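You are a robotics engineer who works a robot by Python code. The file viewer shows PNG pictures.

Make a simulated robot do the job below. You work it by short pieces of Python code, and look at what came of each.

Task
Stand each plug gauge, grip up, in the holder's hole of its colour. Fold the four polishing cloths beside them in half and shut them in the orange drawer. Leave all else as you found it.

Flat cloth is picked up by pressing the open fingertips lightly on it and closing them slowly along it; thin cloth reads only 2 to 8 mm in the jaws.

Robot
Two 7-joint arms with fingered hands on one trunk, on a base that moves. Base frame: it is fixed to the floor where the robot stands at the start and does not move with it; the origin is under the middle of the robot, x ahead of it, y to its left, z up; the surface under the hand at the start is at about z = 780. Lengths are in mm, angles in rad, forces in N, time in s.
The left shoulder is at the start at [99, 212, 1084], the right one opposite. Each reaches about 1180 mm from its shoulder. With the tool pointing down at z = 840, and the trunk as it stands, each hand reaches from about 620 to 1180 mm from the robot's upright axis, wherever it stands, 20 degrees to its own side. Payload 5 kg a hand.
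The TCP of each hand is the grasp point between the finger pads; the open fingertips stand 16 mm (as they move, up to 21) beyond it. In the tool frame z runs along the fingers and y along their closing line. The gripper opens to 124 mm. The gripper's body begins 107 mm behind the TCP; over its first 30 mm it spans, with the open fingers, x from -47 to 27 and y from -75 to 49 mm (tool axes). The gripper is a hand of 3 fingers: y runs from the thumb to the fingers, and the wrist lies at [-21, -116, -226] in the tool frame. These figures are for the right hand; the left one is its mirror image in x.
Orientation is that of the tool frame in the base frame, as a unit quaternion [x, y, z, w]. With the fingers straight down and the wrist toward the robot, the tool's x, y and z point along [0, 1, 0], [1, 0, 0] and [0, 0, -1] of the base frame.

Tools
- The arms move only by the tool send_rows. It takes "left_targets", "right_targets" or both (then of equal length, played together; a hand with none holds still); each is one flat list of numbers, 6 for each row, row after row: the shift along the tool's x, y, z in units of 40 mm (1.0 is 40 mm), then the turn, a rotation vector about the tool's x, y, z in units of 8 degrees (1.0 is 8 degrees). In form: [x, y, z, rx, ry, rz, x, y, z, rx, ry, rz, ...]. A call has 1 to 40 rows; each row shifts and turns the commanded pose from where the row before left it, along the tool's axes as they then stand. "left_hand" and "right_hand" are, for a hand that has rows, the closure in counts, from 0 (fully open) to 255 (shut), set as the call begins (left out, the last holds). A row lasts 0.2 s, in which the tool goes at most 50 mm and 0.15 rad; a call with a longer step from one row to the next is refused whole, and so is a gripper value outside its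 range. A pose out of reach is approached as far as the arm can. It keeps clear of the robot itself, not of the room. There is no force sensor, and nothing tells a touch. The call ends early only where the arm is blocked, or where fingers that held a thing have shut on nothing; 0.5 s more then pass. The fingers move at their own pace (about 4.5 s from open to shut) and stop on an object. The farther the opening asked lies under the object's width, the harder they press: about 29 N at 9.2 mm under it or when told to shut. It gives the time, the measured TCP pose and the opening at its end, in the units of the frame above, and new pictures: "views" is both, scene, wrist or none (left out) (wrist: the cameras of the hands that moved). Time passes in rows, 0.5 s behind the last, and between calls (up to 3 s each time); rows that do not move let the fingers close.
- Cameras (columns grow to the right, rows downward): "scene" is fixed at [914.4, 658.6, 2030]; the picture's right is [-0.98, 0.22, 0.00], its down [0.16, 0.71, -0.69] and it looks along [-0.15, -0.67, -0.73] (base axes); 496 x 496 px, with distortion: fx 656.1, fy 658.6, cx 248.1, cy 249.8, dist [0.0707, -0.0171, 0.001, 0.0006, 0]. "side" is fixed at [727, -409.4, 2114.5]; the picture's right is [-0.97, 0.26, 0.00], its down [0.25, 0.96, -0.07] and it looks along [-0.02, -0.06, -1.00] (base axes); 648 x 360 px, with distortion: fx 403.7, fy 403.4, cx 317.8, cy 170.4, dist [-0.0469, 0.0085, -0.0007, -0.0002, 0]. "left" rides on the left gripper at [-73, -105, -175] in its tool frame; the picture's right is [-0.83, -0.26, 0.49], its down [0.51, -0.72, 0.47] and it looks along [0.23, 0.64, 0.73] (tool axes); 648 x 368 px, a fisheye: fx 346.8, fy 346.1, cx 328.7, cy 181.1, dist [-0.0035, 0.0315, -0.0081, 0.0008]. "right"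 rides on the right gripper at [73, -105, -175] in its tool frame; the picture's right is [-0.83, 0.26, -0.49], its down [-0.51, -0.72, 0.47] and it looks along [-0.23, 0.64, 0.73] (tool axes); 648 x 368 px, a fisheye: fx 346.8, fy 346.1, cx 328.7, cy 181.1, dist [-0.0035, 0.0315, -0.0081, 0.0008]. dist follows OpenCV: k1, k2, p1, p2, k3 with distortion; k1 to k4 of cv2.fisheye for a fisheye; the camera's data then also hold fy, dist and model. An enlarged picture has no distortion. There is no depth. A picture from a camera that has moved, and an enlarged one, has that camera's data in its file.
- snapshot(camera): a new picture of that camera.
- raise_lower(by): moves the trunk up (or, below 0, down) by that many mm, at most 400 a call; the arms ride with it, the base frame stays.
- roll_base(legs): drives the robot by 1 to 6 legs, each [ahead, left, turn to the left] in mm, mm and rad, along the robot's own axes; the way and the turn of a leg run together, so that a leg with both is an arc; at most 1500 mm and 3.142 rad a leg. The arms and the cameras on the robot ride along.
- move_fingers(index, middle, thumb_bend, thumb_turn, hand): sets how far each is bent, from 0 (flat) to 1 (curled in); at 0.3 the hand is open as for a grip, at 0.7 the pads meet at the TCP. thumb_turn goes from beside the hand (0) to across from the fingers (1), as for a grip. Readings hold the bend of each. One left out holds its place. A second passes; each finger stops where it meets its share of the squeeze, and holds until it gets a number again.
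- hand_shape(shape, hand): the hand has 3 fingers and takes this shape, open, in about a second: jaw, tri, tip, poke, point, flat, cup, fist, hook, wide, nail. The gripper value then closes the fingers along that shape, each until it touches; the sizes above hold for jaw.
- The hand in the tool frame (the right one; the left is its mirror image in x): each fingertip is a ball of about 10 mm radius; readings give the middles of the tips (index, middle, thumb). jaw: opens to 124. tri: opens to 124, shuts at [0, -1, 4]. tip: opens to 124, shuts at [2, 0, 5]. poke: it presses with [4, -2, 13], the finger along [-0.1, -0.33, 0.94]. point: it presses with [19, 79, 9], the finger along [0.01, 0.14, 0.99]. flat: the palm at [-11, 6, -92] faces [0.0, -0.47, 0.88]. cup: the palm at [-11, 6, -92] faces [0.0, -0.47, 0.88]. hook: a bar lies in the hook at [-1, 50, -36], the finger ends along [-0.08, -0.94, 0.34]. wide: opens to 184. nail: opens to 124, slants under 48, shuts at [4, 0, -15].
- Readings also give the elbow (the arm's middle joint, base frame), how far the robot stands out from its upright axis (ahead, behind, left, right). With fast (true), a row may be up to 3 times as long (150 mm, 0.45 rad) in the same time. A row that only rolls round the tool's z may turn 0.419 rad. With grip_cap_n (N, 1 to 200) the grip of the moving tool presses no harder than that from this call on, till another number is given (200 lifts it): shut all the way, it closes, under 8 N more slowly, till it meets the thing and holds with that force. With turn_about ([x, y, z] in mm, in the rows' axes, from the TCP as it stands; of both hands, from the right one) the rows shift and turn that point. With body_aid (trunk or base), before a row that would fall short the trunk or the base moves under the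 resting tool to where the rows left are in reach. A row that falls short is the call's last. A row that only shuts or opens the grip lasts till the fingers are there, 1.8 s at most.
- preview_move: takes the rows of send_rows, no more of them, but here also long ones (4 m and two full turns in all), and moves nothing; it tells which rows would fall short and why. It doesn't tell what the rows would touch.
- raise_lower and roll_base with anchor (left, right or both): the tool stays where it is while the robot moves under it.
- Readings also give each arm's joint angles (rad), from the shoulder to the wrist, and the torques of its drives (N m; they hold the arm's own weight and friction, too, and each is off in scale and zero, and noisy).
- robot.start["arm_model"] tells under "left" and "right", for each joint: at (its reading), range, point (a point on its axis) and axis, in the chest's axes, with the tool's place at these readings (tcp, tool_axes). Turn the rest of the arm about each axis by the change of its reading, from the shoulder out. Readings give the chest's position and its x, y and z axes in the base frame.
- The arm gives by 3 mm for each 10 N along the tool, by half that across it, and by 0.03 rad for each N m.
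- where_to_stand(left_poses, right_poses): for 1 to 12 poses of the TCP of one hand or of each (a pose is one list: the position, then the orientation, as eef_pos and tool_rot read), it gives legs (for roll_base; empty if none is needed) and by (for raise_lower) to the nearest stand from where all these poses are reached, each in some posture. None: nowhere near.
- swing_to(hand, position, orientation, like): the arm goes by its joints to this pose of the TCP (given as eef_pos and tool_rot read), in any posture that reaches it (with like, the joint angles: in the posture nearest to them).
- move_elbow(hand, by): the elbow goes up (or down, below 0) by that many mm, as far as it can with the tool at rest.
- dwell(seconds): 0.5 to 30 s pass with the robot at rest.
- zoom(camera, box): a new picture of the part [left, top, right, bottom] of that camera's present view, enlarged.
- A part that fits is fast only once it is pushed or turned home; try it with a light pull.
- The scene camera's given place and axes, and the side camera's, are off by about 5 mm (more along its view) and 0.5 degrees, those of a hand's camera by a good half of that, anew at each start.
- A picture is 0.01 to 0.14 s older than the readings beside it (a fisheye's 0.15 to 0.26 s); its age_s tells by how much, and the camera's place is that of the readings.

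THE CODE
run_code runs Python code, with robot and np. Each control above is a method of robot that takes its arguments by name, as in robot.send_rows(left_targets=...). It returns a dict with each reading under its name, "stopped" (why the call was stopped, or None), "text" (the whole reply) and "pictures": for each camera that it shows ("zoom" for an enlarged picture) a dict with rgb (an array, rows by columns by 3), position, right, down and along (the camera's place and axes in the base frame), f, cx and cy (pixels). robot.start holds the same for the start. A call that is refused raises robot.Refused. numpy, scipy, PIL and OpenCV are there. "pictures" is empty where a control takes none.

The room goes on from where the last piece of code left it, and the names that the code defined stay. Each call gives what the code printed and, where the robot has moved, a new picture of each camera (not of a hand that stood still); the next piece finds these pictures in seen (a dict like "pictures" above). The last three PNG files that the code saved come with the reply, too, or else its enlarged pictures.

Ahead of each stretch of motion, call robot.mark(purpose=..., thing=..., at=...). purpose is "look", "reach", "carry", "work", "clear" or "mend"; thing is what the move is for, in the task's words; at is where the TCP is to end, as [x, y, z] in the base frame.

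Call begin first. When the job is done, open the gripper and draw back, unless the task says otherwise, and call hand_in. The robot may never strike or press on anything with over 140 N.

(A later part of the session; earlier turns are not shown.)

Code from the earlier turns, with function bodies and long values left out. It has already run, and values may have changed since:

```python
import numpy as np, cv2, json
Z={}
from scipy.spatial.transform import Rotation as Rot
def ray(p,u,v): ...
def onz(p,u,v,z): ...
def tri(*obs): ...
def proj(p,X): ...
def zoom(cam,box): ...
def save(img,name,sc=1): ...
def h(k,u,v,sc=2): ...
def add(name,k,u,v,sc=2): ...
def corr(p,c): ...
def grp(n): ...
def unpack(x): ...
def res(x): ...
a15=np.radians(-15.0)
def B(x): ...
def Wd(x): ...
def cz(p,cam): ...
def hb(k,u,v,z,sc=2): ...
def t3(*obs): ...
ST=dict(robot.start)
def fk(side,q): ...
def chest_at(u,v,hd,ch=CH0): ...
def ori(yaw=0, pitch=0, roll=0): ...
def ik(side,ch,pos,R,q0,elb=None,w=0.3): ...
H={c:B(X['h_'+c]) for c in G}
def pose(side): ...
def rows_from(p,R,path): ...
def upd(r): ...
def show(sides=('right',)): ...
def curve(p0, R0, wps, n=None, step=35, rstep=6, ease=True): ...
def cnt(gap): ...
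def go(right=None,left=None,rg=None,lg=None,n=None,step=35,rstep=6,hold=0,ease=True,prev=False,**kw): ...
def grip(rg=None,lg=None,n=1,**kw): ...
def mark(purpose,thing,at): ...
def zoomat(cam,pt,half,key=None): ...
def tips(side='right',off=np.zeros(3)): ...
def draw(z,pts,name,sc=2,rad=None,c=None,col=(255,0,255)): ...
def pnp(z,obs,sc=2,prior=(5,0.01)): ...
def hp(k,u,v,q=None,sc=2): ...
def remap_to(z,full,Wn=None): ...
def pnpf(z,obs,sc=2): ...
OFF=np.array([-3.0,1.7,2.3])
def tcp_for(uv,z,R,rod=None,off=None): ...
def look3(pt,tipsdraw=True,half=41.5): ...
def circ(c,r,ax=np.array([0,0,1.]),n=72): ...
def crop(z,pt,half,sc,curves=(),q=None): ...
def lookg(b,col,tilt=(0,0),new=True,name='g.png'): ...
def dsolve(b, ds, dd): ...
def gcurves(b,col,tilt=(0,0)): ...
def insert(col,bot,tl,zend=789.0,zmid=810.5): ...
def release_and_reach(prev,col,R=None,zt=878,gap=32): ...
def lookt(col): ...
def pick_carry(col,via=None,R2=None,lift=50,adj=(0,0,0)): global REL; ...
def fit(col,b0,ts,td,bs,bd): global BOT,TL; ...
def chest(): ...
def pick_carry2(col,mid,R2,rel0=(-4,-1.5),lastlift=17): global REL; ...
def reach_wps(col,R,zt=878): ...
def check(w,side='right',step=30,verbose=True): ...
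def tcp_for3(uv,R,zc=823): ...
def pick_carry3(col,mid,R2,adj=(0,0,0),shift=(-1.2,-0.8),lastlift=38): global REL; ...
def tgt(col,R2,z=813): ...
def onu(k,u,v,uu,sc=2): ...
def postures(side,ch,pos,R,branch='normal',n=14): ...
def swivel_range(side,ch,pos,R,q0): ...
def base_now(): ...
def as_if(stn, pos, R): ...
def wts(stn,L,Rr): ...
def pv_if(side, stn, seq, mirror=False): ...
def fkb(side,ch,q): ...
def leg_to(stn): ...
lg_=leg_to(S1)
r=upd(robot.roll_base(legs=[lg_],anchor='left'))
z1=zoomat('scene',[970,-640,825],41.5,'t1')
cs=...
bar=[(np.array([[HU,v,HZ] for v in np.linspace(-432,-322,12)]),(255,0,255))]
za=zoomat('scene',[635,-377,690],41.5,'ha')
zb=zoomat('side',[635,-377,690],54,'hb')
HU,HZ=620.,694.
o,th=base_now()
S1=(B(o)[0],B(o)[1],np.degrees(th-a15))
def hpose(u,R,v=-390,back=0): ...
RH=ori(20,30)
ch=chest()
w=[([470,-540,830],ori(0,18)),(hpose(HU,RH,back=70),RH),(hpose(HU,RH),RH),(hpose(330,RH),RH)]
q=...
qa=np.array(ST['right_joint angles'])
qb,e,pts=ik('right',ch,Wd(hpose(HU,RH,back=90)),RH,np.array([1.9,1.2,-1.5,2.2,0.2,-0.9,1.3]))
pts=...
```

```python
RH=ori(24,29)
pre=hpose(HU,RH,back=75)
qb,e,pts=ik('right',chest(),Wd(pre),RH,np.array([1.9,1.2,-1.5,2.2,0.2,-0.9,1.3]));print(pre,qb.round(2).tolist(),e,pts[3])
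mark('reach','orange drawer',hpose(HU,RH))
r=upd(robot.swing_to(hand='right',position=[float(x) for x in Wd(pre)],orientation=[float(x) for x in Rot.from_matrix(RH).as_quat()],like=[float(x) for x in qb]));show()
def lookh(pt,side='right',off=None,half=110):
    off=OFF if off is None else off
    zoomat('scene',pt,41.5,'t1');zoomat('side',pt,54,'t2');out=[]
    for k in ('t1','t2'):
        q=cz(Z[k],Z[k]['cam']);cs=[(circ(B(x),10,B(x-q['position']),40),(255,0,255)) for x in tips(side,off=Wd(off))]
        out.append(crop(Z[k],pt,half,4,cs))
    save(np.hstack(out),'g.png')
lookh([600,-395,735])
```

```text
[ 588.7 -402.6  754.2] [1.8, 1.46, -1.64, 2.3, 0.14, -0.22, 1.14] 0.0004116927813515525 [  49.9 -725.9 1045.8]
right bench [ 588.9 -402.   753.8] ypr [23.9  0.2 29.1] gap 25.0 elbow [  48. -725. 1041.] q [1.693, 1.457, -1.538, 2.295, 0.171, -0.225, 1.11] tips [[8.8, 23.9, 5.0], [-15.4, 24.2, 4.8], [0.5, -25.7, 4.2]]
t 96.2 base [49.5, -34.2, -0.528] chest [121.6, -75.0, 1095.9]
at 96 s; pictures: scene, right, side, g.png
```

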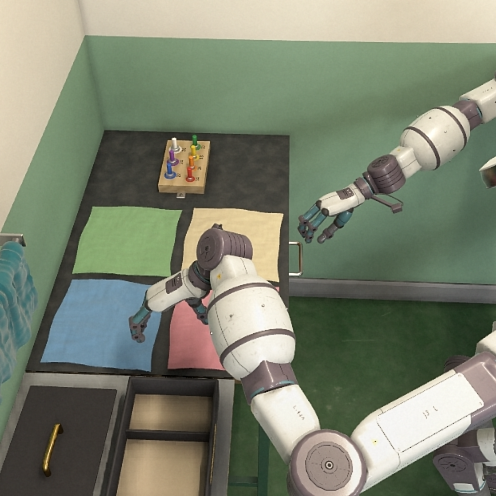

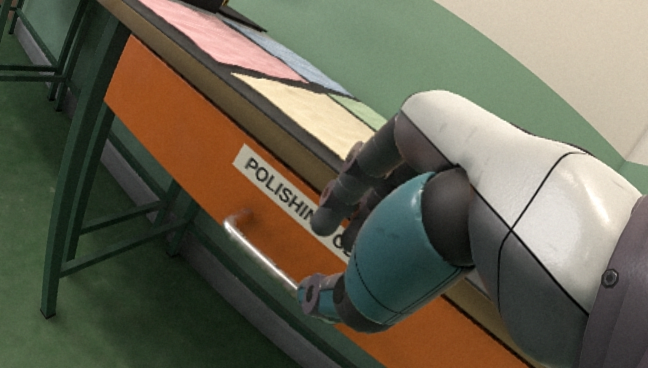

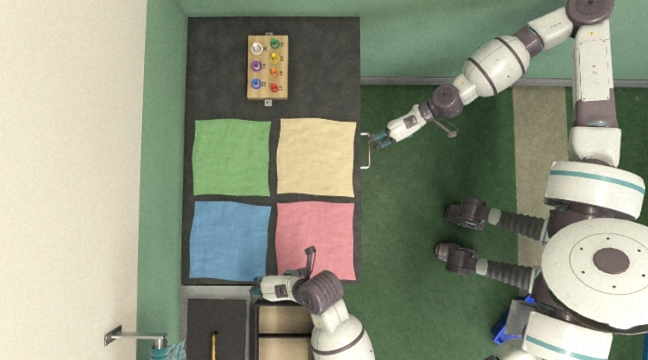

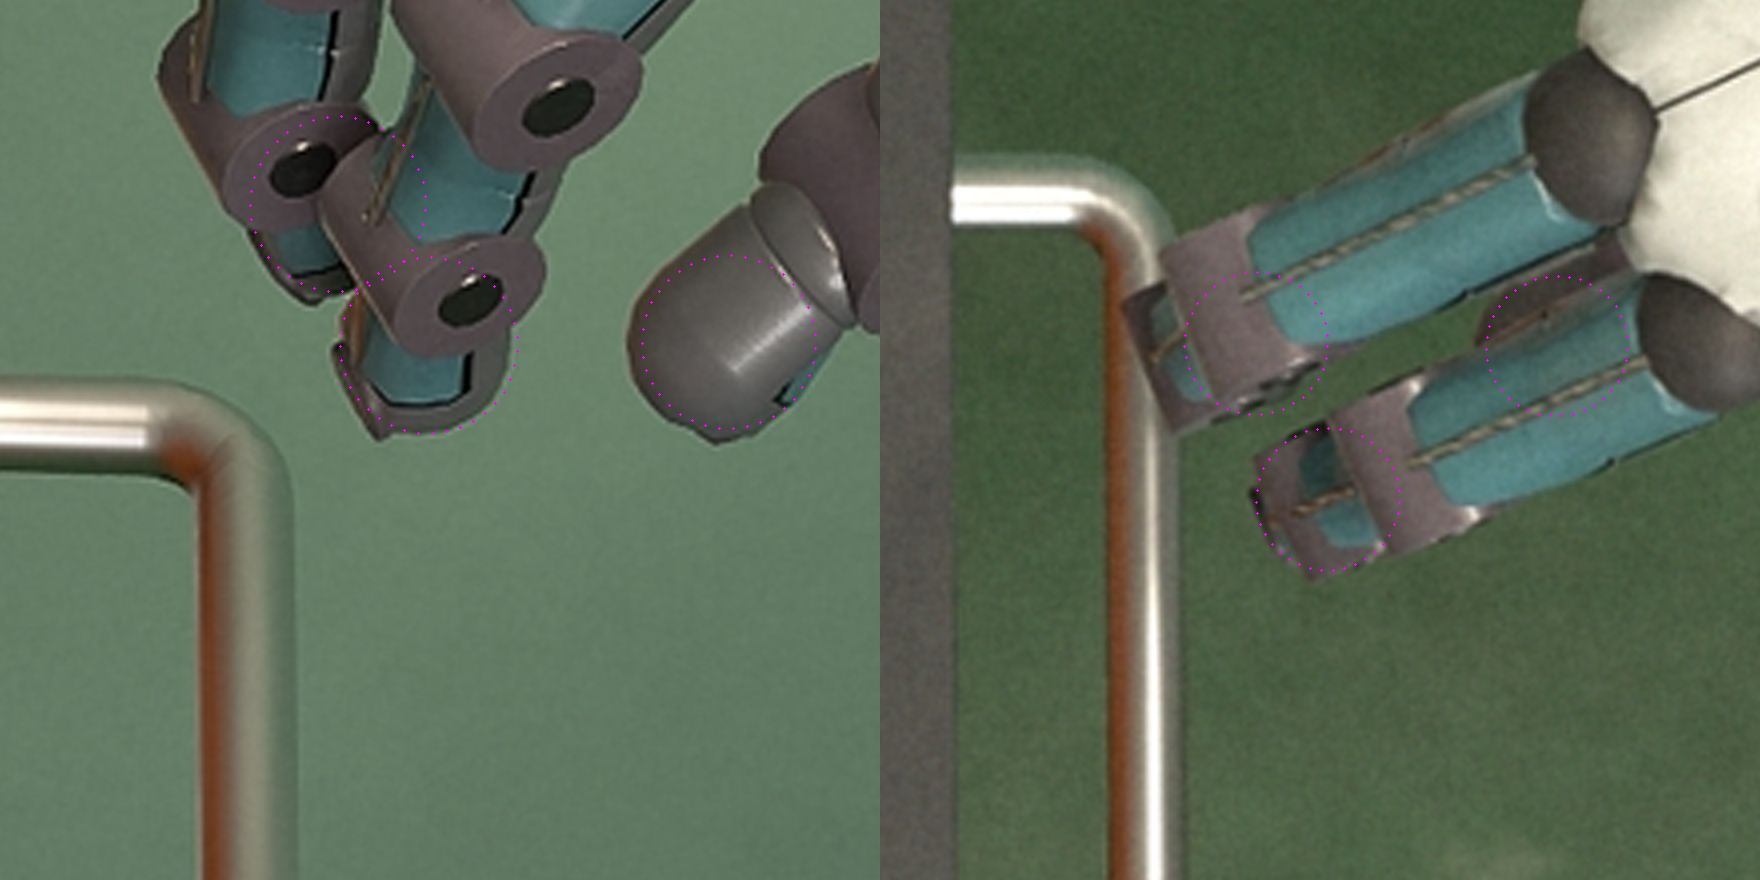

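```python
RH0=ori(9,33);OFFH=OFF+[0.8,0,0]
def hpose(u,R,v=-390,back=0,y=1): return np.array([u,v,HZ])-B(R@np.array([-4,y,-3+back]))-OFFH
w=[(hpose(HU,RH0,back=32,y=3.5),RH0),(hpose(HU,RH0,y=3),RH0)]
pull=[(hpose(590,RH0),RH0),(hpose(520,ori(16,31)),ori(16,31)),(hpose(440,RH),RH),(hpose(345,RH),RH)]
if check(w+pull,step=25):
    mark('reach','orange drawer',w[-1][0])
    go(right=w,step=16,rstep=5,rg=cnt(28));show();lookh([625,-385,700],off=OFFH)
```

```text
19 every row is in reach
right fingertips at the last pose, as now bent (base frame): [[255.0, -453.0, 696.0], [259.0, -478.0, 696.0], [214.0, -469.0, 673.0]]
0 [ 1.63  1.45 -1.49  2.31  0.04 -0.26  1.23] 0.0 [  48. -724. 1036.] [ 401. -500.  889.]
2 [ 1.5   1.41 -1.42  2.33 -0.23 -0.42  1.48] 0.0 [  58. -723. 1017.] [ 392. -474.  867.]
4 [ 1.41  1.32 -1.41  2.3  -0.39 -0.6   1.61] 0.0 [  83. -717.  979.] [ 397. -445.  827.]
6 [ 1.36  1.34 -1.41  2.32 -0.48 -0.6   1.66] 0.0 [  71. -717.  981.] [ 378. -444.  815.]
8 [ 1.32  1.44 -1.42  2.37 -0.59 -0.5   1.73] 0.0 [  35. -720. 1013.] [ 338. -460.  820.]
10 [ 1.28  1.54 -1.44  2.4  -0.77 -0.4   1.87] 0.0 [   3. -719. 1047.] [ 300. -476.  825.]
12 [ 1.26  1.64 -1.48  2.43 -1.06 -0.32  2.1 ] 0.0 [ -26. -713. 1082.] [ 262. -491.  829.]
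14 [ 1.24  1.72 -1.56  2.47 -1.33 -0.36  2.31] 0.0 [ -49. -706. 1113.] [ 217. -493.  830.]
16 [ 1.18  1.78 -1.59  2.49 -1.51 -0.42  2.42] 0.4 [ -61. -700. 1137.] [ 182. -493.  829.]
18 [ 0.61  1.83 -1.15  2.49 -1.58 -0.59  2.5 ] 3.5 [ -12. -708. 1174.] [ 163. -496.  827.]
right bench [ 620.  -388.7  687.8] ypr [ 9.1 -0.1 33.1] gap 24.7 elbow [  92. -716.  969.] q [1.4, 1.292, -1.407, 2.267, -0.419, -0.588, 1.621] tips [[8.8, 23.9, 5.0], [-16.5, 22.8, 5.5], [0.5, -25.7, 4.2]]
t 98.1 base [49.5, -34.2, -0.528] chest [121.2, -75.0, 1096.5]
at 98 s; pictures: scene, right, side, g.png
```

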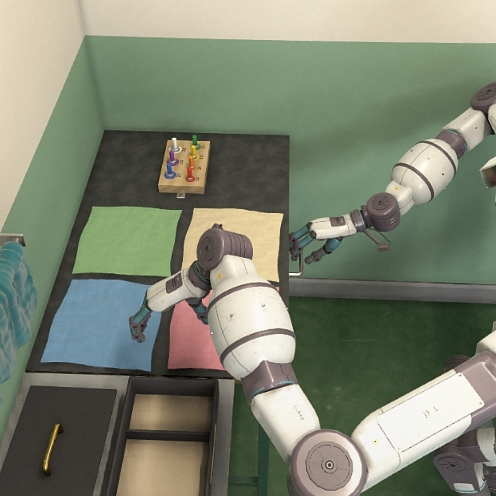

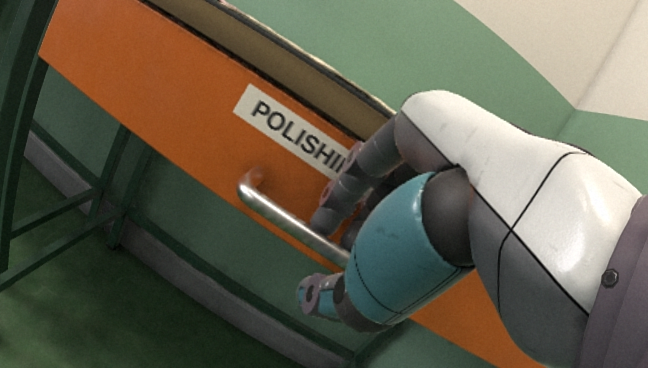

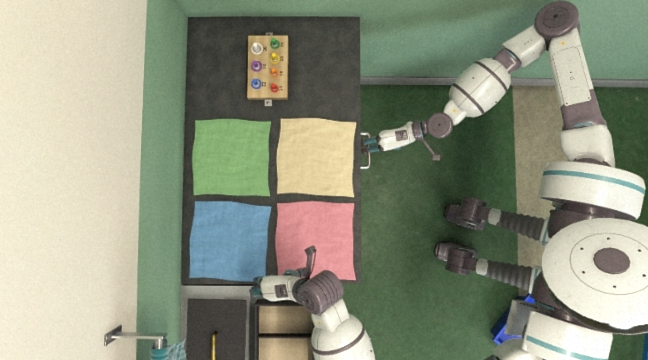

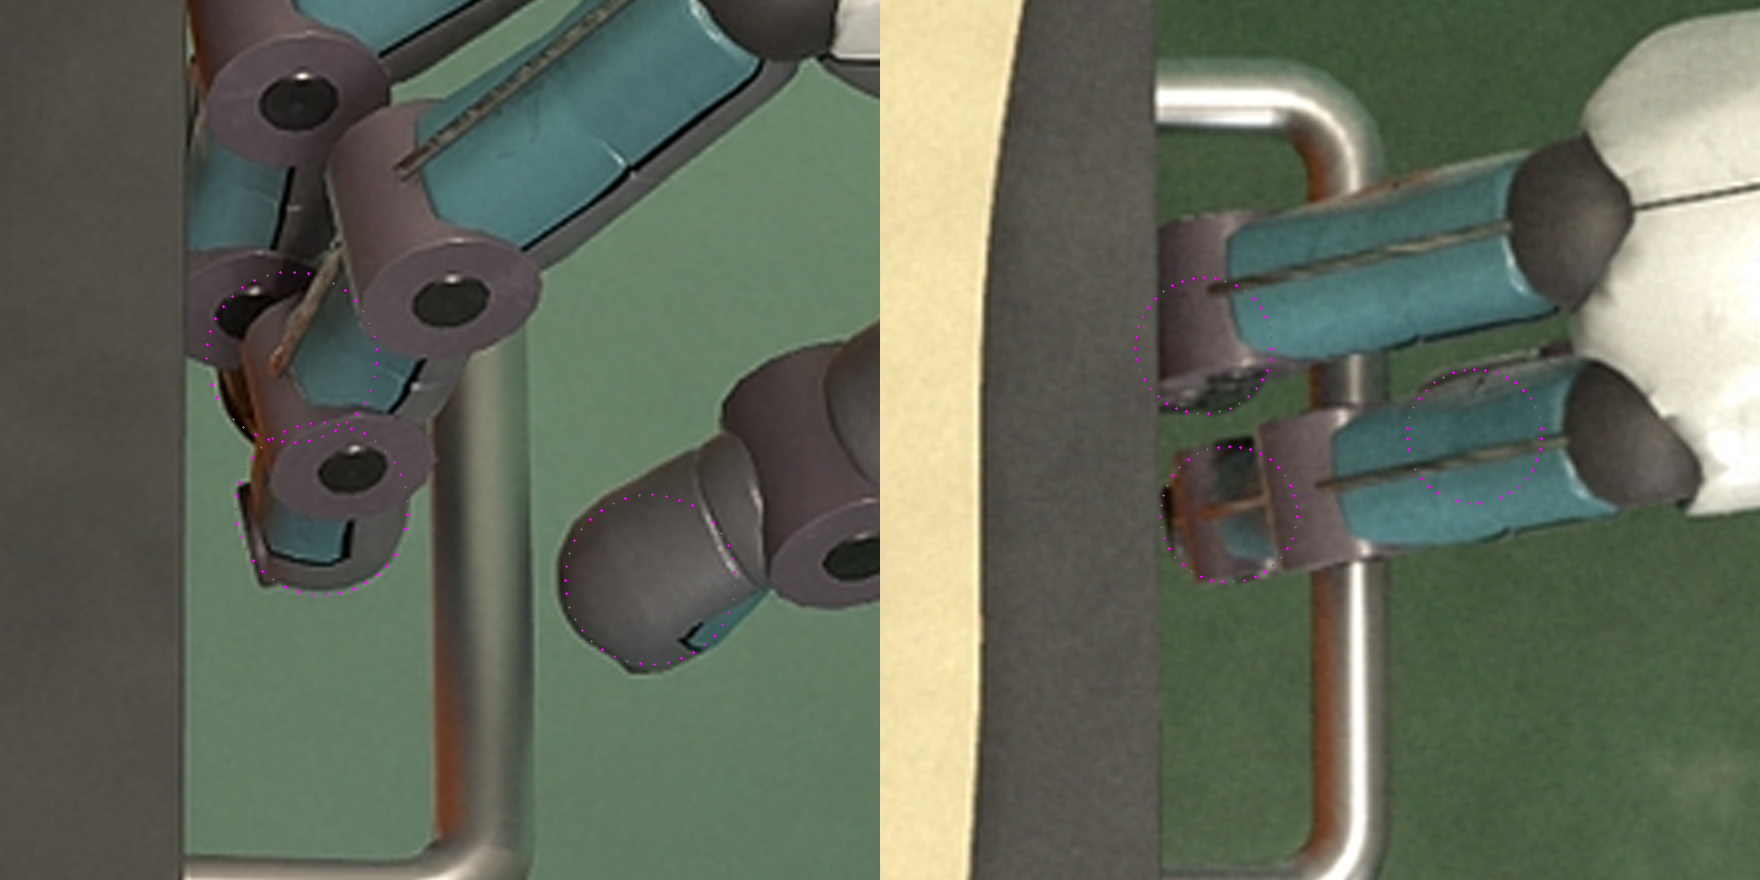

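```python
mark('work','orange drawer',hpose(345,RH))
go(right=[(hpose(HU,RH0,y=1.5),RH0)],n=1,hold=3,rg=255,grip_cap_n=200);show()
us=[616,608,596,580,560,538,515,492,469,446,424,404,386,371,359,350,345]
path=[]
for u in us:
    s=np.clip((590-u)/150,0,1);R_=ori(9+15*s,33-4*s);path.append((Wd(hpose(u,R_)),R_))
r=upd(robot.send_rows(right_targets=rows_from(*pose('right'),path)));show();print(hpose(345,RH),ST['right_joint torques']);print(r['text'][-450:])
```

```text
right bench [ 623.  -388.1  687.6] ypr [ 9.2 -0.1 33. ] gap 4.8 elbow [  94. -715.  968.] q [1.403, 1.288, -1.407, 2.264, -0.408, -0.588, 1.613] tips [[9.6, 15.3, 5.1], [-15.7, 11.7, 4.6], [0.2, -10.8, 4.4]]
t 99.3 base [49.5, -34.2, -0.526] chest [121.7, -75.1, 1096.4]
right bench [ 350.2 -388.9  685.1] ypr [23.3 -0.  28.8] gap 3.5 elbow [ -66. -697. 1145.] q [1.169, 1.792, -1.634, 2.499, -1.545, -0.454, 2.431] tips [[5.9, 16.6, 5.6], [-14.9, 6.5, 3.6], [1.3, -8.4, 2.5]]
t 103.0 base [49.5, -34.2, -0.526] chest [122.6, -76.0, 1097.3]
[ 346.1 -387.8  688.6] [3.44, 19.56, 2.89, 16.48, -1.83, -0.24, 0.05]
.545, -0.454, 2.431]
right_joint torques: [3.44, 19.56, 2.89, 16.48, -1.83, -0.24, 0.05]
right_elbow: [-244.0, -655.9, 1145.2]
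right joints allow a turn about the tool's z of: [0.0, -1.92]
trunk travel left (down, up): [-273.0, 291.0]
robot x, y, heading: [49.5, -34.2, -0.526]
stands out: [900.0, 300.0, 650.0, 770.0]
chest position: [122.6, -76.0, 1097.3]
chest axes: [[0.6958, -0.4071, -0.5917], [0.5052, 0.863, 0.0004], [0.5105, -0.2992, 0.8062]]
at 103 s; pictures: scene, right, side
```

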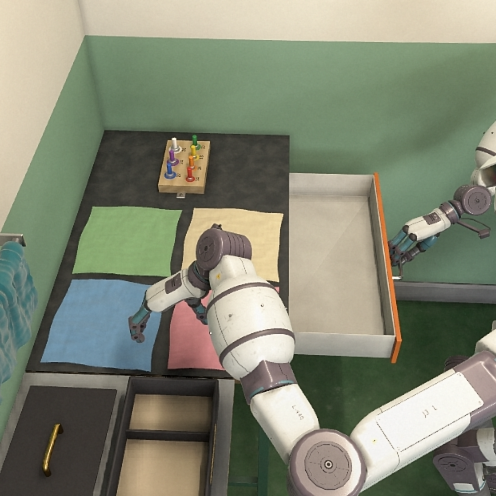

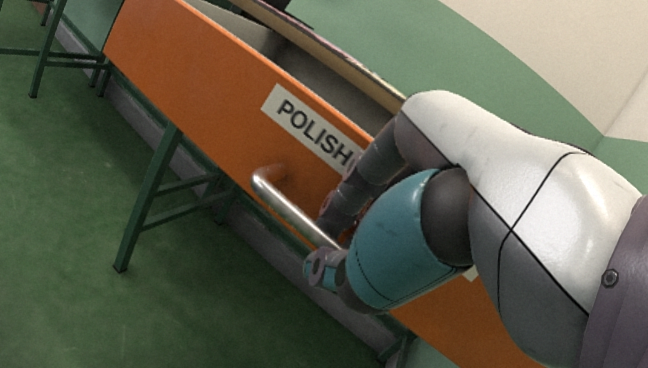

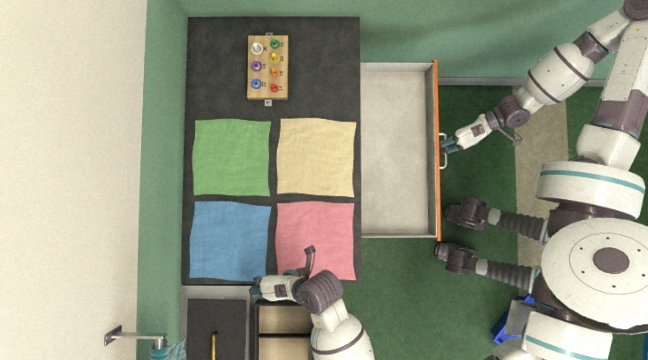

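```python
Z['da']=zoom('scene',[260,160,460,370]);Z['da']['cam']='scene';save(Z['da'],'da.png',2)
Z['db']=zoom('side',[330,50,480,250]);Z['db']['cam']='side';save(Z['db'],'db.png',3)
```

```text
at 103 s; pictures: da.png, db.png
```

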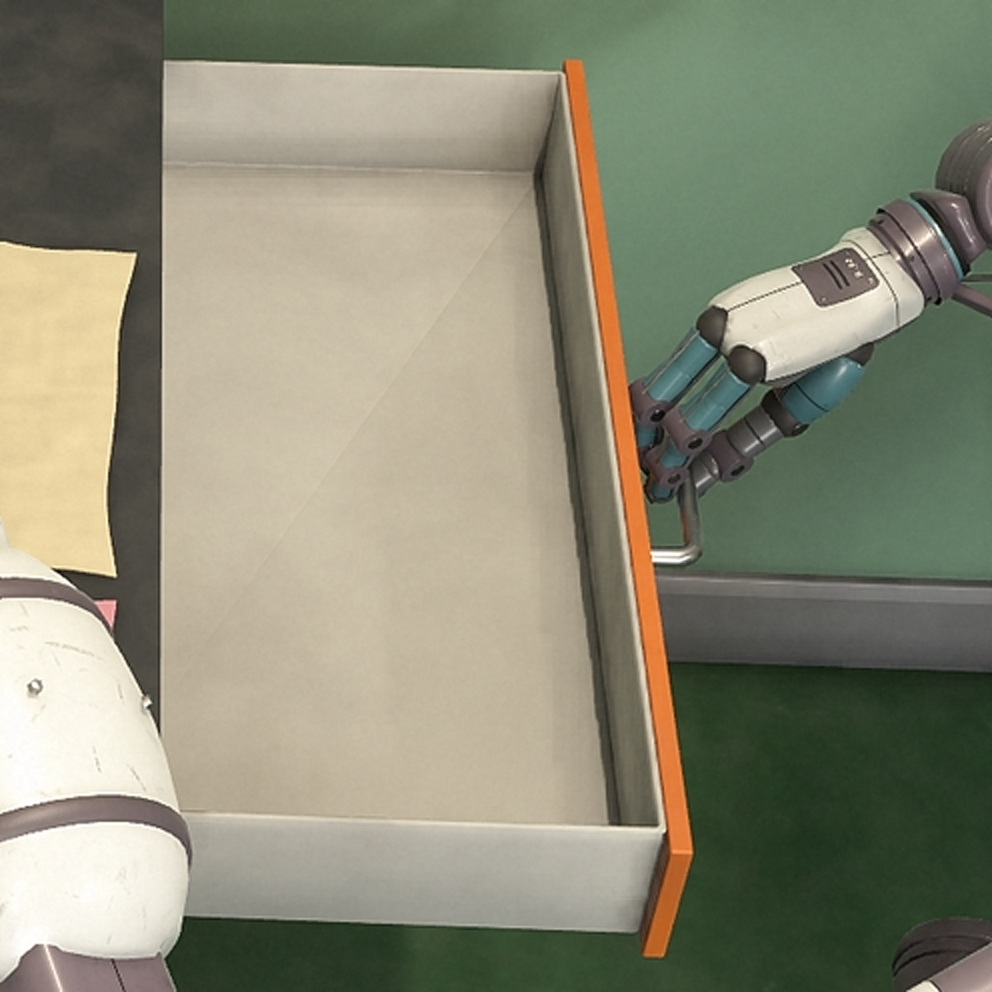

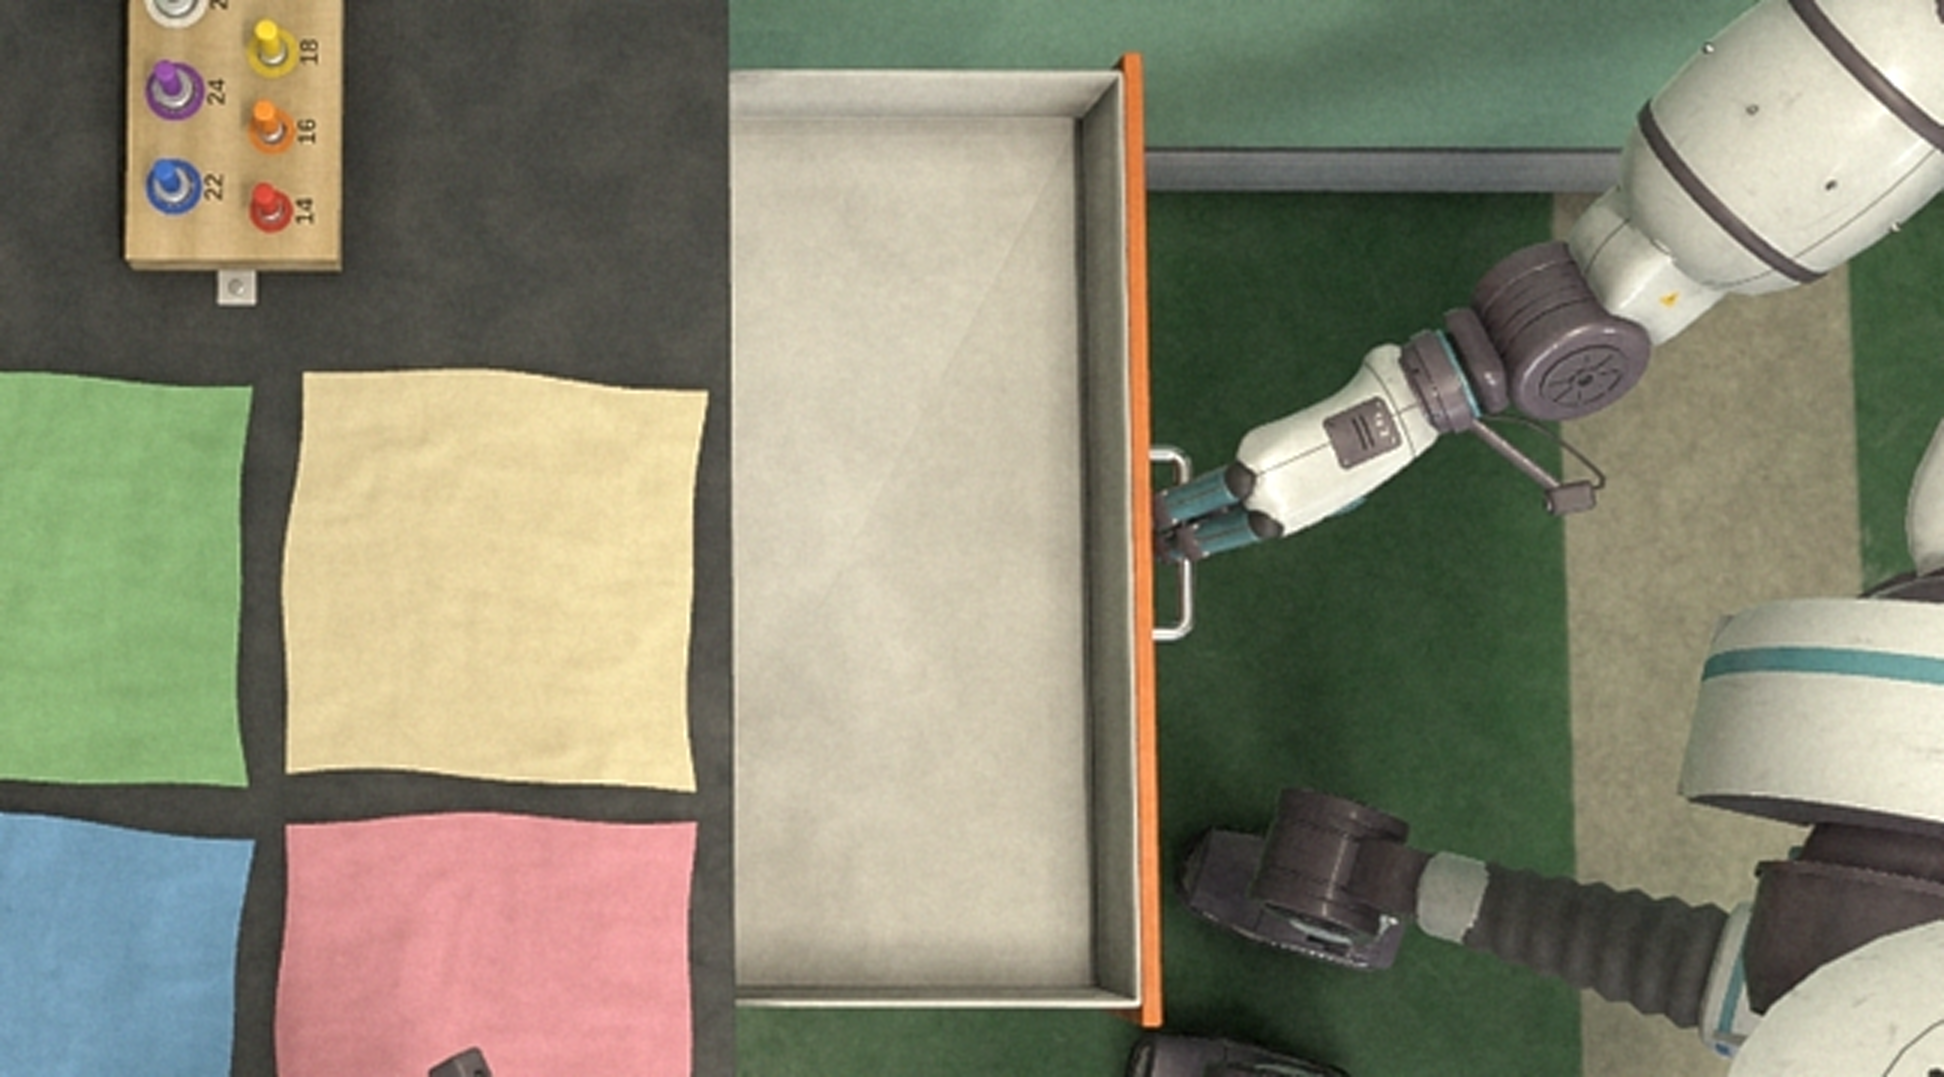

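```python
print('floor front right',t3(h('da',540,173),h('db',1081,117,3)))
print('wall top front right',t3(h('da',562,73),h('db',1119,73,3)))
print('wall top front left',t3(h('da',662,828),h('db',1138,1001,3)))
print('front top outer right',t3(h('da',583,60),h('db',1141,53,3)))
print('front top outer left',t3(h('da',692,852),h('db',1162,1025,3)))
print('front bottom left',hb('da',663,957,660))
def outline(zk,seed,z=783.5,tol=None):
    p=Z[zk];q=cz(p,p['cam']);img=p['rgb'].astype(np.uint8)
    g=cv2.cvtColor(img,cv2.COLOR_RGB2GRAY).astype(float)
    m=(g>88).astype(np.uint8)
    m=cv2.morphologyEx(m,cv2.MORPH_OPEN,np.ones((2,2),np.uint8))
    n,l=cv2.connectedComponents(m,connectivity=4);u,v=proj(q,Wd([seed[0],seed[1],z]))[0];k=l[int(v),int(u)]
    cn=max(cv2.findContours((l==k).astype(np.uint8),cv2.RETR_EXTERNAL,cv2.CHAIN_APPROX_NONE)[0],key=len)[:,0]
    return np.array([B(onz(q,a-0.5,b-0.5,z)) for a,b in cn])
CL={}
for nm,seed,zk in (('pink',(806,-68),'cl'),('blue',(1084,-68),'cl'),('green',(1084,-342),'cl'),('yellow',(806,-342),'db')):
    o=outline(zk,seed);print(nm,len(o),o.min(0),o.max(0))
    rows=[]
    for dv in (-115,-100,-50,0,50,100,115):
        s=o[np.abs(o[:,1]-(seed[1]+dv))<3];a=s[s[:,0]<seed[0]][:,0];b=s[s[:,0]>seed[0]][:,0]
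        if len(a) and len(b): rows.append((dv,a.min(),b.max(),(a.min()+b.max())/2))
    print(np.array(rows))
    s=o[np.abs(o[:,0]-seed[0])<4];print(' v at midline',s[:,1].min(),s[:,1].max());CL[nm]=o
```

```text
floor front right (array([ 405.2, -673.8,  667.3]), array([0., 0.]))
wall top front right (array([ 402.6, -676.1,  750.5]), array([0.7, 0.7]))
wall top front left (array([403.3, -82.1, 751.3]), array([0., 0.]))
front top outer right (array([ 388.2, -689.2,  750.8]), array([0.7, 0.7]))
front top outer left (array([389.4, -67.3, 752.2]), array([0.6, 0.6]))
front bottom left [389.9 -66.4 660. ]
pink 582 [ 677.1 -198.   783.5] [940.1  58.2 783.5]
[[-115.   680.8  932.3  806.6]
 [-100.   684.4  932.2  808.3]
 [ -50.   686.4  935.3  810.9]
 [   0.   685.   938.4  811.7]
 [  50.   687.   934.6  810.8]
 [ 100.   680.4  930.8  805.6]
 [ 115.   678.8  930.7  804.7]]
 v at midline -197.96176734043192 54.787722657883876
blue 578 [ 953.1 -197.9  783.5] [1219.1   66.5  783.5]
[[-115.   953.2 1204.2 1078.7]
 [-100.   954.8 1205.5 1080.2]
 [ -50.   963.1 1211.5 1087.3]
 [   0.   964.4 1219.1 1091.7]
 [  50.   969.1 1216.2 1092.7]
 [ 100.   970.4 1216.9 1093.6]
 [ 115.   968.5 1218.2 1093.4]]
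 v at midline -196.16809041645362 57.99293043667952
green 566 [ 956.9 -471.6  783.5] [1216.6 -215.4  783.5]
[[-115.   957.2 1208.2 1082.7]
 [-100.   958.8 1207.9 1083.4]
 [ -50.   963.7 1212.  1087.9]
 [   0.   963.3 1216.3 1089.8]
 [  50.   964.6 1211.8 1088.2]
 [ 100.   960.6 1209.  1084.8]
 [ 115.   958.8 1208.6 1083.7]]
 v at midline -471.56914607394896 -218.81791107267026
yellow 584 [ 662.  -474.   783.5] [ 938.2 -211.   783.5]
[[-115.   673.8  924.1  799. ]
 [-100.   673.9  924.   799. ]
 [ -50.   681.7  931.1  806.4]
 [   0.   682.   936.3  809.2]
 [  50.   686.   934.1  810.1]
 [ 100.   662.2  933.8  798. ]
 [ 115.   662.3  933.7  798. ]]
 v at midline -473.9602940662458 -218.35145589525632
at 103 s; pictures: none, as the robot has not moved
```

```python
p,R0=pose('right');p=B(p)
CLO=dict(pink=dict(l=(807.5,28.5),r=(808.5,-171.5)),yellow=dict(l=(808.5,-247),r=(801.5,-447)),blue=dict(l=(1094,31),r=(1082.5,-169)),green=dict(l=(1086,-245),r=(1085,-445)))
out=[(p+[-5,-9,22],ori(27,28)),(p+[-4,-50,62],ori(27,22)),(p+[40,-85,110],ori(22,12))]
fw=[([560,-400,835],ori(10,2)),([760,-215,850],ori(0)),([808.5,-171.5,830],ori(0))]
check(out+fw,step=35)
```

```text
25 right hand would fall short: row 3, 5, 6, 7, 8, 9, 10, 11, 12, 13, 14, 15, 16, 17, 18, 19, 20, 21, 22, 23, 24, 25 (row 3: joint 4 at its end (1 is at the shoulder); short by 18.0 mm and 0.035 rad; another posture of the arm reaches the last pose; with body_aid the robot looks for a place from which the rows are in reach)
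right fingertips at the last pose, as now bent (base frame): [[749.0, -365.0, 831.0], [735.0, -383.0, 833.0], [724.0, -363.0, 834.0]]
0 [ 0.83  1.83 -1.32  2.49 -1.63 -0.51  2.55] 3.9 [ -36. -702. 1175.] [ 167. -503.  835.]
2 [ 0.33  2.04 -0.89  2.49 -1.66 -0.69  2.7 ] 7.9 [  58. -695. 1262.] [ 176. -530.  868.]
4 [ 0.43  2.19 -0.91  2.49 -1.71 -0.62  2.91] 9.7 [  61. -661. 1331.] [ 193. -559.  920.]
6 [ 1.03  2.05 -1.    2.49 -1.36  0.04  2.78] 8.1 [ -74. -658. 1271.] [ 255. -563.  990.]
8 [ 0.83  1.97 -0.63  2.49  1.   -0.27  0.64] 5.4 [ -26. -681. 1256.] [ 318. -531. 1021.]
10 [ 0.35  1.89  0.02  2.47  0.97 -0.56  0.86] 0.0 [  52. -708. 1222.] [ 388. -480. 1044.]
12 [ 0.02  2.12  0.37  2.4   0.93 -0.6   1.16] 0.0 [ 163. -685. 1278.] [ 454. -434. 1058.]
14 [-0.13  2.28  0.54  2.33  0.93 -0.64  1.34] 0.0 [ 242. -654. 1300.] [ 506. -387. 1065.]
16 [-0.21  2.44  0.66  2.24  0.97 -0.68  1.47] 0.0 [ 313. -612. 1316.] [ 556. -334. 1070.]
18 [-0.33  2.55  0.82  2.14  1.04 -0.78  1.49] 0.0 [ 371. -581. 1299.] [ 604. -279. 1074.]
20 [-0.59  2.55  1.14  2.03  1.06 -1.01  1.37] 0.0 [ 414. -588. 1212.] [ 646. -235. 1076.]
22 [-0.98  2.55  1.57  1.95  0.94 -1.27  1.18] 6.0 [ 435. -590. 1069.] [ 671. -215. 1064.]
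24 [-1.    2.55  1.57  1.94  0.92 -1.22  1.18] 24.0 [ 435. -590. 1060.] [ 677. -220. 1052.]
at 103 s; pictures: scene, side
```

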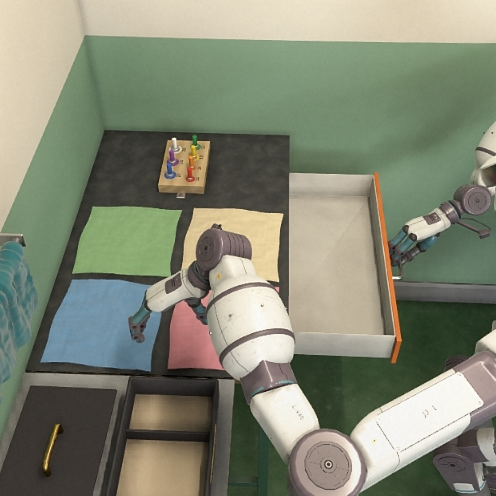

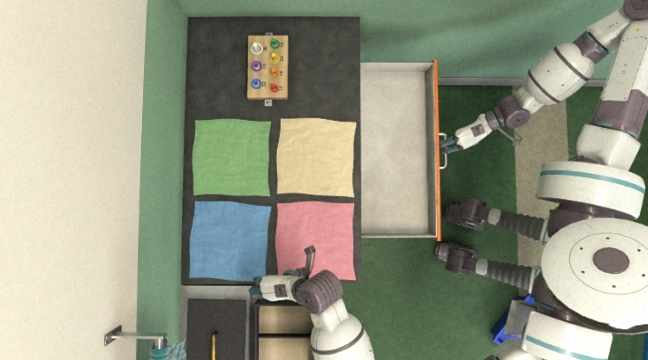

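```python
out=[(p+[-4,-11,19],ori(30,29)),(p+[-7,-50,46],ori(33,27)),(p+[14,-120,105],ori(30,16)),([450,-535,860],ori(15,4))]
ok=check(out,step=28)
q=np.array(ST['right_joint angles'])
for pp_,RR in curve(*pose('right'),out,step=28): q,e,pts=ik('right',chest(),pp_,RR,q)
qa=q
hov=np.array([790,-190,865.])
np.set_printoptions(precision=2)
qb,e,pts=ik('right',chest(),Wd(hov),ori(0),np.array([2.05,0.55,-1.45,1.87,0.84,-1.31,1.14]));print(qa,qb,e,pts[3])
for s in np.linspace(0,1,7):
    pp_,R,pts=fkb('right',chest(),qa*(1-s)+s*qb);print('   ',pp_.round(),R[:,2],pts[3].round(),pts[5].round())
np.set_printoptions(precision=1)
```

```text
13 right hand would fall short: row 7, 8, 9, 10, 11, 12 (row 7: joint 2, 7 at its end (1 is at the shoulder); short by 17.0 mm and 0.035 rad; another posture of the arm reaches the last pose; with body_aid the robot looks for a place from which the rows are in reach)
right fingertips at the last pose, as now bent (base frame): [[310.0, -623.0, 861.0], [301.0, -644.0, 862.0], [286.0, -627.0, 862.0]]
0 [ 1.15  1.81 -1.6   2.49 -1.65 -0.43  2.54] 0.2 [ -66. -696. 1154.] [ 168. -501.  833.]
2 [ 1.04  1.9  -1.42  2.46 -2.03 -0.4   2.95] 0.0 [ -66. -687. 1197.] [ 177. -538.  858.]
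4 [ 0.32  2.21 -0.89  2.43 -1.87 -0.75  2.98] 0.0 [  89. -664. 1327.] [ 189. -583.  904.]
6 [ 0.07  2.55 -0.83  2.43 -1.68 -1.03  2.98] 15.3 [ 237. -590. 1394.] [ 206. -599.  952.]
8 [ 0.91  2.16 -0.93  2.49 -1.57 -0.06  2.98] 32.9 [ -56. -638. 1323.] [ 247. -573. 1005.]
10 [ 1.13  2.04 -0.87  2.4  -1.28  0.31  2.88] 0.0 [ -88. -654. 1266.] [ 297. -599. 1054.]
12 [ 0.78  2.19 -0.58  2.38 -1.21  0.17  2.98] 0.0 [ -17. -634. 1350.] [ 329. -590. 1077.]
[ 0.78  2.19 -0.58  2.38 -1.21  0.17  2.98] [ 2.09  0.58 -1.43  1.95  0.94 -1.38  1.11] 4.749268395685059e-05 [ 439.46 -584.25 1044.08]
    [ 450. -535.  860.] [ 0.07  0.02 -1.  ] [ -17. -634. 1350.] [ 329. -590. 1077.]
    [ 548. -538.  904.] [ 0.48  0.22 -0.85] [ -49. -684. 1229.] [ 343. -612. 1035.]
    [ 638. -559.  931.] [ 0.72  0.23 -0.66] [ -17. -715. 1109.] [ 395. -601.  993.]
    [ 724. -545.  918.] [ 0.76  0.19 -0.62] [  69. -724. 1018.] [ 476. -553.  973.]
    [ 798. -462.  886.] [ 0.64  0.21 -0.74] [ 192. -707.  973.] [ 565. -468.  987.]
    [ 827. -324.  864.] [ 0.35  0.2  -0.91] [ 324. -661.  984.] [ 637. -351. 1032.]
    [ 790. -190.  865.] [-0.  0. -1.] [ 439. -584. 1044.] [ 674. -211. 1091.]
at 103 s; pictures: scene, side
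```

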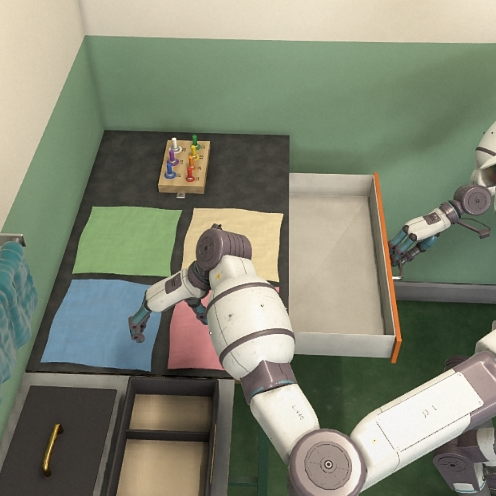

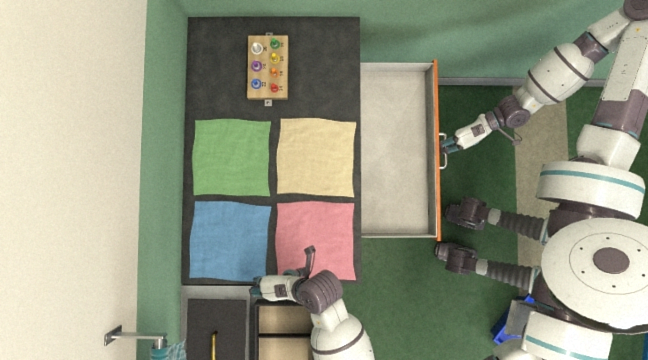

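```python
mark('clear','orange drawer',p+[0,0,120])
grip(rg=cnt(28),n=1);show()
r=upd(robot.raise_lower(by=120));show(('right','left'));print(r['text'][-330:])
```

```text
right bench [ 343.9 -386.4  689.9] ypr [23.7 -0.1 29.2] gap 30.8 elbow [ -68. -696. 1150.] q [1.166, 1.805, -1.639, 2.506, -1.581, -0.459, 2.457] tips [[8.7, 26.0, 5.6], [-14.9, 23.6, 3.5], [0.0, -24.8, 3.4]]
t 104.7 base [49.5, -34.2, -0.528] chest [120.6, -74.9, 1097.4]
right bench [ 345.3 -386.4  809.1] ypr [23.6 -0.1 29.1] gap 28.3 elbow [ -49. -699. 1279.] q [0.682, 1.812, -1.244, 2.501, -1.51, -0.513, 2.461] tips [[8.4, 24.8, 5.9], [-16.1, 24.1, 5.1], [-0.3, -25.2, 3.1]]
left bench [ 912.8   25.3 1017.5] ypr [14.4 -0.  -0.6] gap 123.8 elbow [ 597.  343. 1020.] q [1.552, 0.675, -0.693, 1.806, 0.562, -1.899, 1.066] tips [[-9.5, 70.9, 4.2], [16.3, 71.9, 4.4], [-0.8, -71.5, 2.4]]
t 106.8 base [49.5, -34.3, -0.526] chest [103.8, -64.6, 1207.6]
 5.18, 7.56, -0.79, -1.34, -0.15]
right_elbow: [-228.0, -662.9, 1279.1]
trunk travel left (down, up): [-393.0, 171.0]
robot x, y, heading: [49.5, -34.3, -0.526]
stands out: [900.0, 270.0, 590.0, 770.0]
chest position: [103.8, -64.6, 1207.6]
chest axes: [[0.7459, -0.4367, -0.5029], [0.5053, 0.863, 0.0], [0.4339, -0.2541, 0.8644]]
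at 107 s; pictures: scene, right, left, side
```

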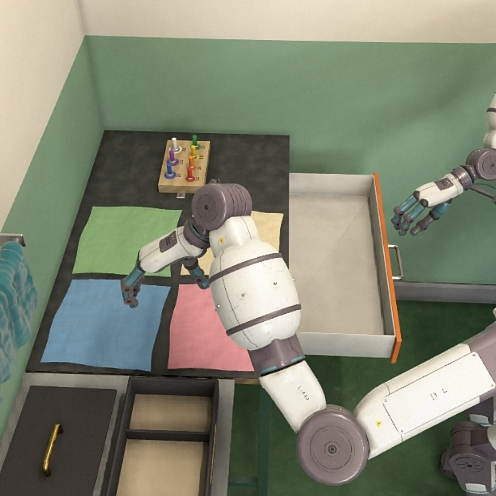

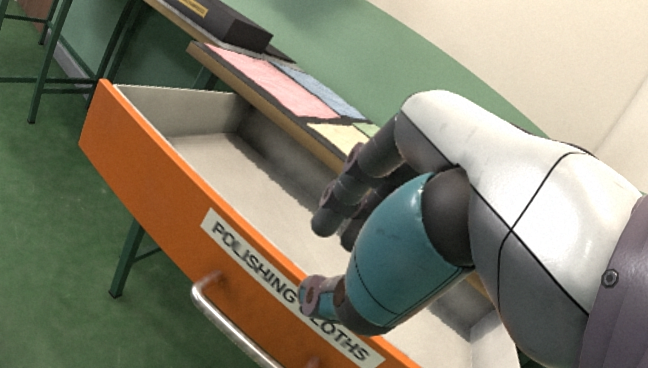

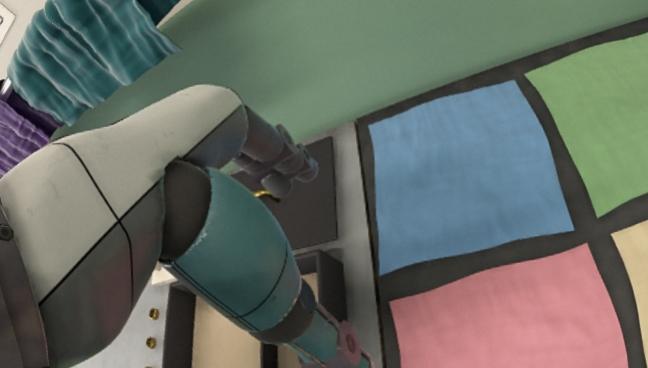

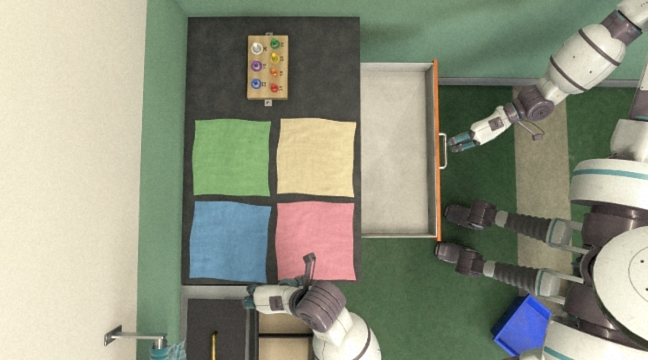

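```python
p,R0=pose('right');p=B(p)
check([([480,-385,815],ori(14,27)),([640,-320,840],ori(5,14)),([790,-190,860],ori(0)),([808,-171,800],ori(0))],step=45)
np.set_printoptions(precision=2)
qa=np.array(ST['right_joint angles'])
for hov,seed in (([795,-185,860],[1.9,0.55,-1.4,1.87,0.84,-1.31,1.14]),([795,-185,860],[1.5,0.55,-1.0,1.87,0.5,-1.31,1.14])):
    qb,e,pts=ik('right',chest(),Wd(hov),ori(0),np.array(seed));print(qa,qb,e,pts[3])
    for s in np.linspace(0,1,9):
        pp_,R,pts=fkb('right',chest(),qa*(1-s)+s*qb);print('   ',pp_.round(),R[:,2],pts[3].round(),pts[5].round())
np.set_printoptions(precision=1)
```

```text
16 every row is in reach
right fingertips at the last pose, as now bent (base frame): [[761.0, -371.0, 794.0], [755.0, -394.0, 794.0], [712.0, -366.0, 796.0]]
0 [ 0.42  1.82 -0.98  2.49 -1.43 -0.56  2.43] 2.9 [ -19. -707. 1282.] [ 176. -489.  949.]
2 [ 0.25  1.74 -0.66  2.49 -1.02 -0.52  2.14] 0.0 [  -7. -714. 1245.] [ 226. -473.  956.]
4 [ 0.52  1.45 -0.65  2.45 -0.14 -0.5   1.32] 0.0 [ -20. -708. 1121.] [ 307. -450.  970.]
6 [ 0.93  1.17 -0.81  2.38  0.35 -0.85  0.89] 0.0 [  66. -687. 1013.] [ 404. -401. 1005.]
8 [ 1.16  0.89 -0.89  2.25  0.48 -1.17  0.81] 0.0 [ 185. -643.  952.] [ 499. -342. 1038.]
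10 [ 1.33  0.64 -0.95  2.06  0.53 -1.38  0.79] 0.0 [ 302. -576.  933.] [ 596. -272. 1066.]
12 [ 1.44  0.45 -0.99  1.87  0.56 -1.5   0.8 ] 0.0 [ 379. -514.  940.] [ 671. -214. 1085.]
14 [ 1.41  0.4  -1.03  1.79  0.51 -1.44  0.8 ] 0.0 [ 384. -494.  926.] [ 689. -196. 1044.]
[ 0.68  1.81 -1.24  2.5  -1.51 -0.51  2.46] [ 1.83  0.55 -1.48  1.85  0.77 -1.26  1.1 ] 3.996021800144162e-05 [ 417.78 -564.07 1087.  ]
    [ 345. -387.  809.] [ 0.45  0.19 -0.87] [ -49. -700. 1280.] [ 161. -491.  950.]
    [ 428. -417.  801.] [ 0.56  0.13 -0.82] [ -41. -709. 1206.] [ 213. -487.  919.]
    [ 505. -440.  792.] [ 0.61  0.06 -0.79] [ -11. -712. 1138.] [ 277. -475.  898.]
    [ 579. -447.  782.] [ 0.61  0.01 -0.8 ] [  40. -708. 1082.] [ 349. -455.  890.]
    [ 648. -433.  776.] [ 0.55 -0.01 -0.83] [ 107. -697. 1042.] [ 426. -424.  899.]
    [ 709. -395.  777.] [ 0.45 -0.   -0.89] [ 185. -678. 1022.] [ 502. -385.  924.]
    [ 758. -338.  790.] [ 0.32  0.02 -0.95] [ 267. -649. 1024.] [ 573. -335.  966.]
    [ 788. -265.  818.] [ 0.17  0.03 -0.99] [ 347. -612. 1046.] [ 634. -275. 1021.]
    [ 795. -185.  860.] [ 0.  0. -1.] [ 418. -564. 1087.] [ 679. -206. 1085.]
[ 0.68  1.81 -1.24  2.5  -1.51 -0.51  2.46] [ 1.56  0.48 -1.14  1.85  0.63 -1.43  0.9 ] 0.00013203991872307697 [ 396.6  -532.22  984.15]
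    [ 345. -387.  809.] [ 0.45  0.19 -0.87] [ -49. -700. 1280.] [ 161. -491.  950.]
    [ 436. -417.  808.] [ 0.59  0.11 -0.8 ] [ -39. -710. 1203.] [ 217. -485.  919.]
    [ 518. -445.  807.] [ 0.66  0.01 -0.75] [  -9. -711. 1130.] [ 283. -472.  899.]
    [ 593. -460.  802.] [ 0.66 -0.09 -0.75] [  37. -704. 1067.] [ 355. -450.  893.]
    [ 659. -455.  795.] [ 0.6  -0.14 -0.79] [  99. -688. 1017.] [ 431. -419.  902.]
    [ 717. -423.  792.] [ 0.49 -0.14 -0.86] [ 170. -663.  982.] [ 506. -379.  926.]
    [ 762. -364.  798.] [ 0.35 -0.09 -0.93] [ 247. -628.  965.] [ 575. -330.  967.]
    [ 790. -282.  820.] [ 0.18 -0.04 -0.98] [ 324. -585.  966.] [ 634. -273. 1020.]
    [ 795. -185.  860.] [ 0.  0. -1.] [ 397. -532.  984.] [ 679. -206. 1085.]
at 107 s; pictures: scene, side
```

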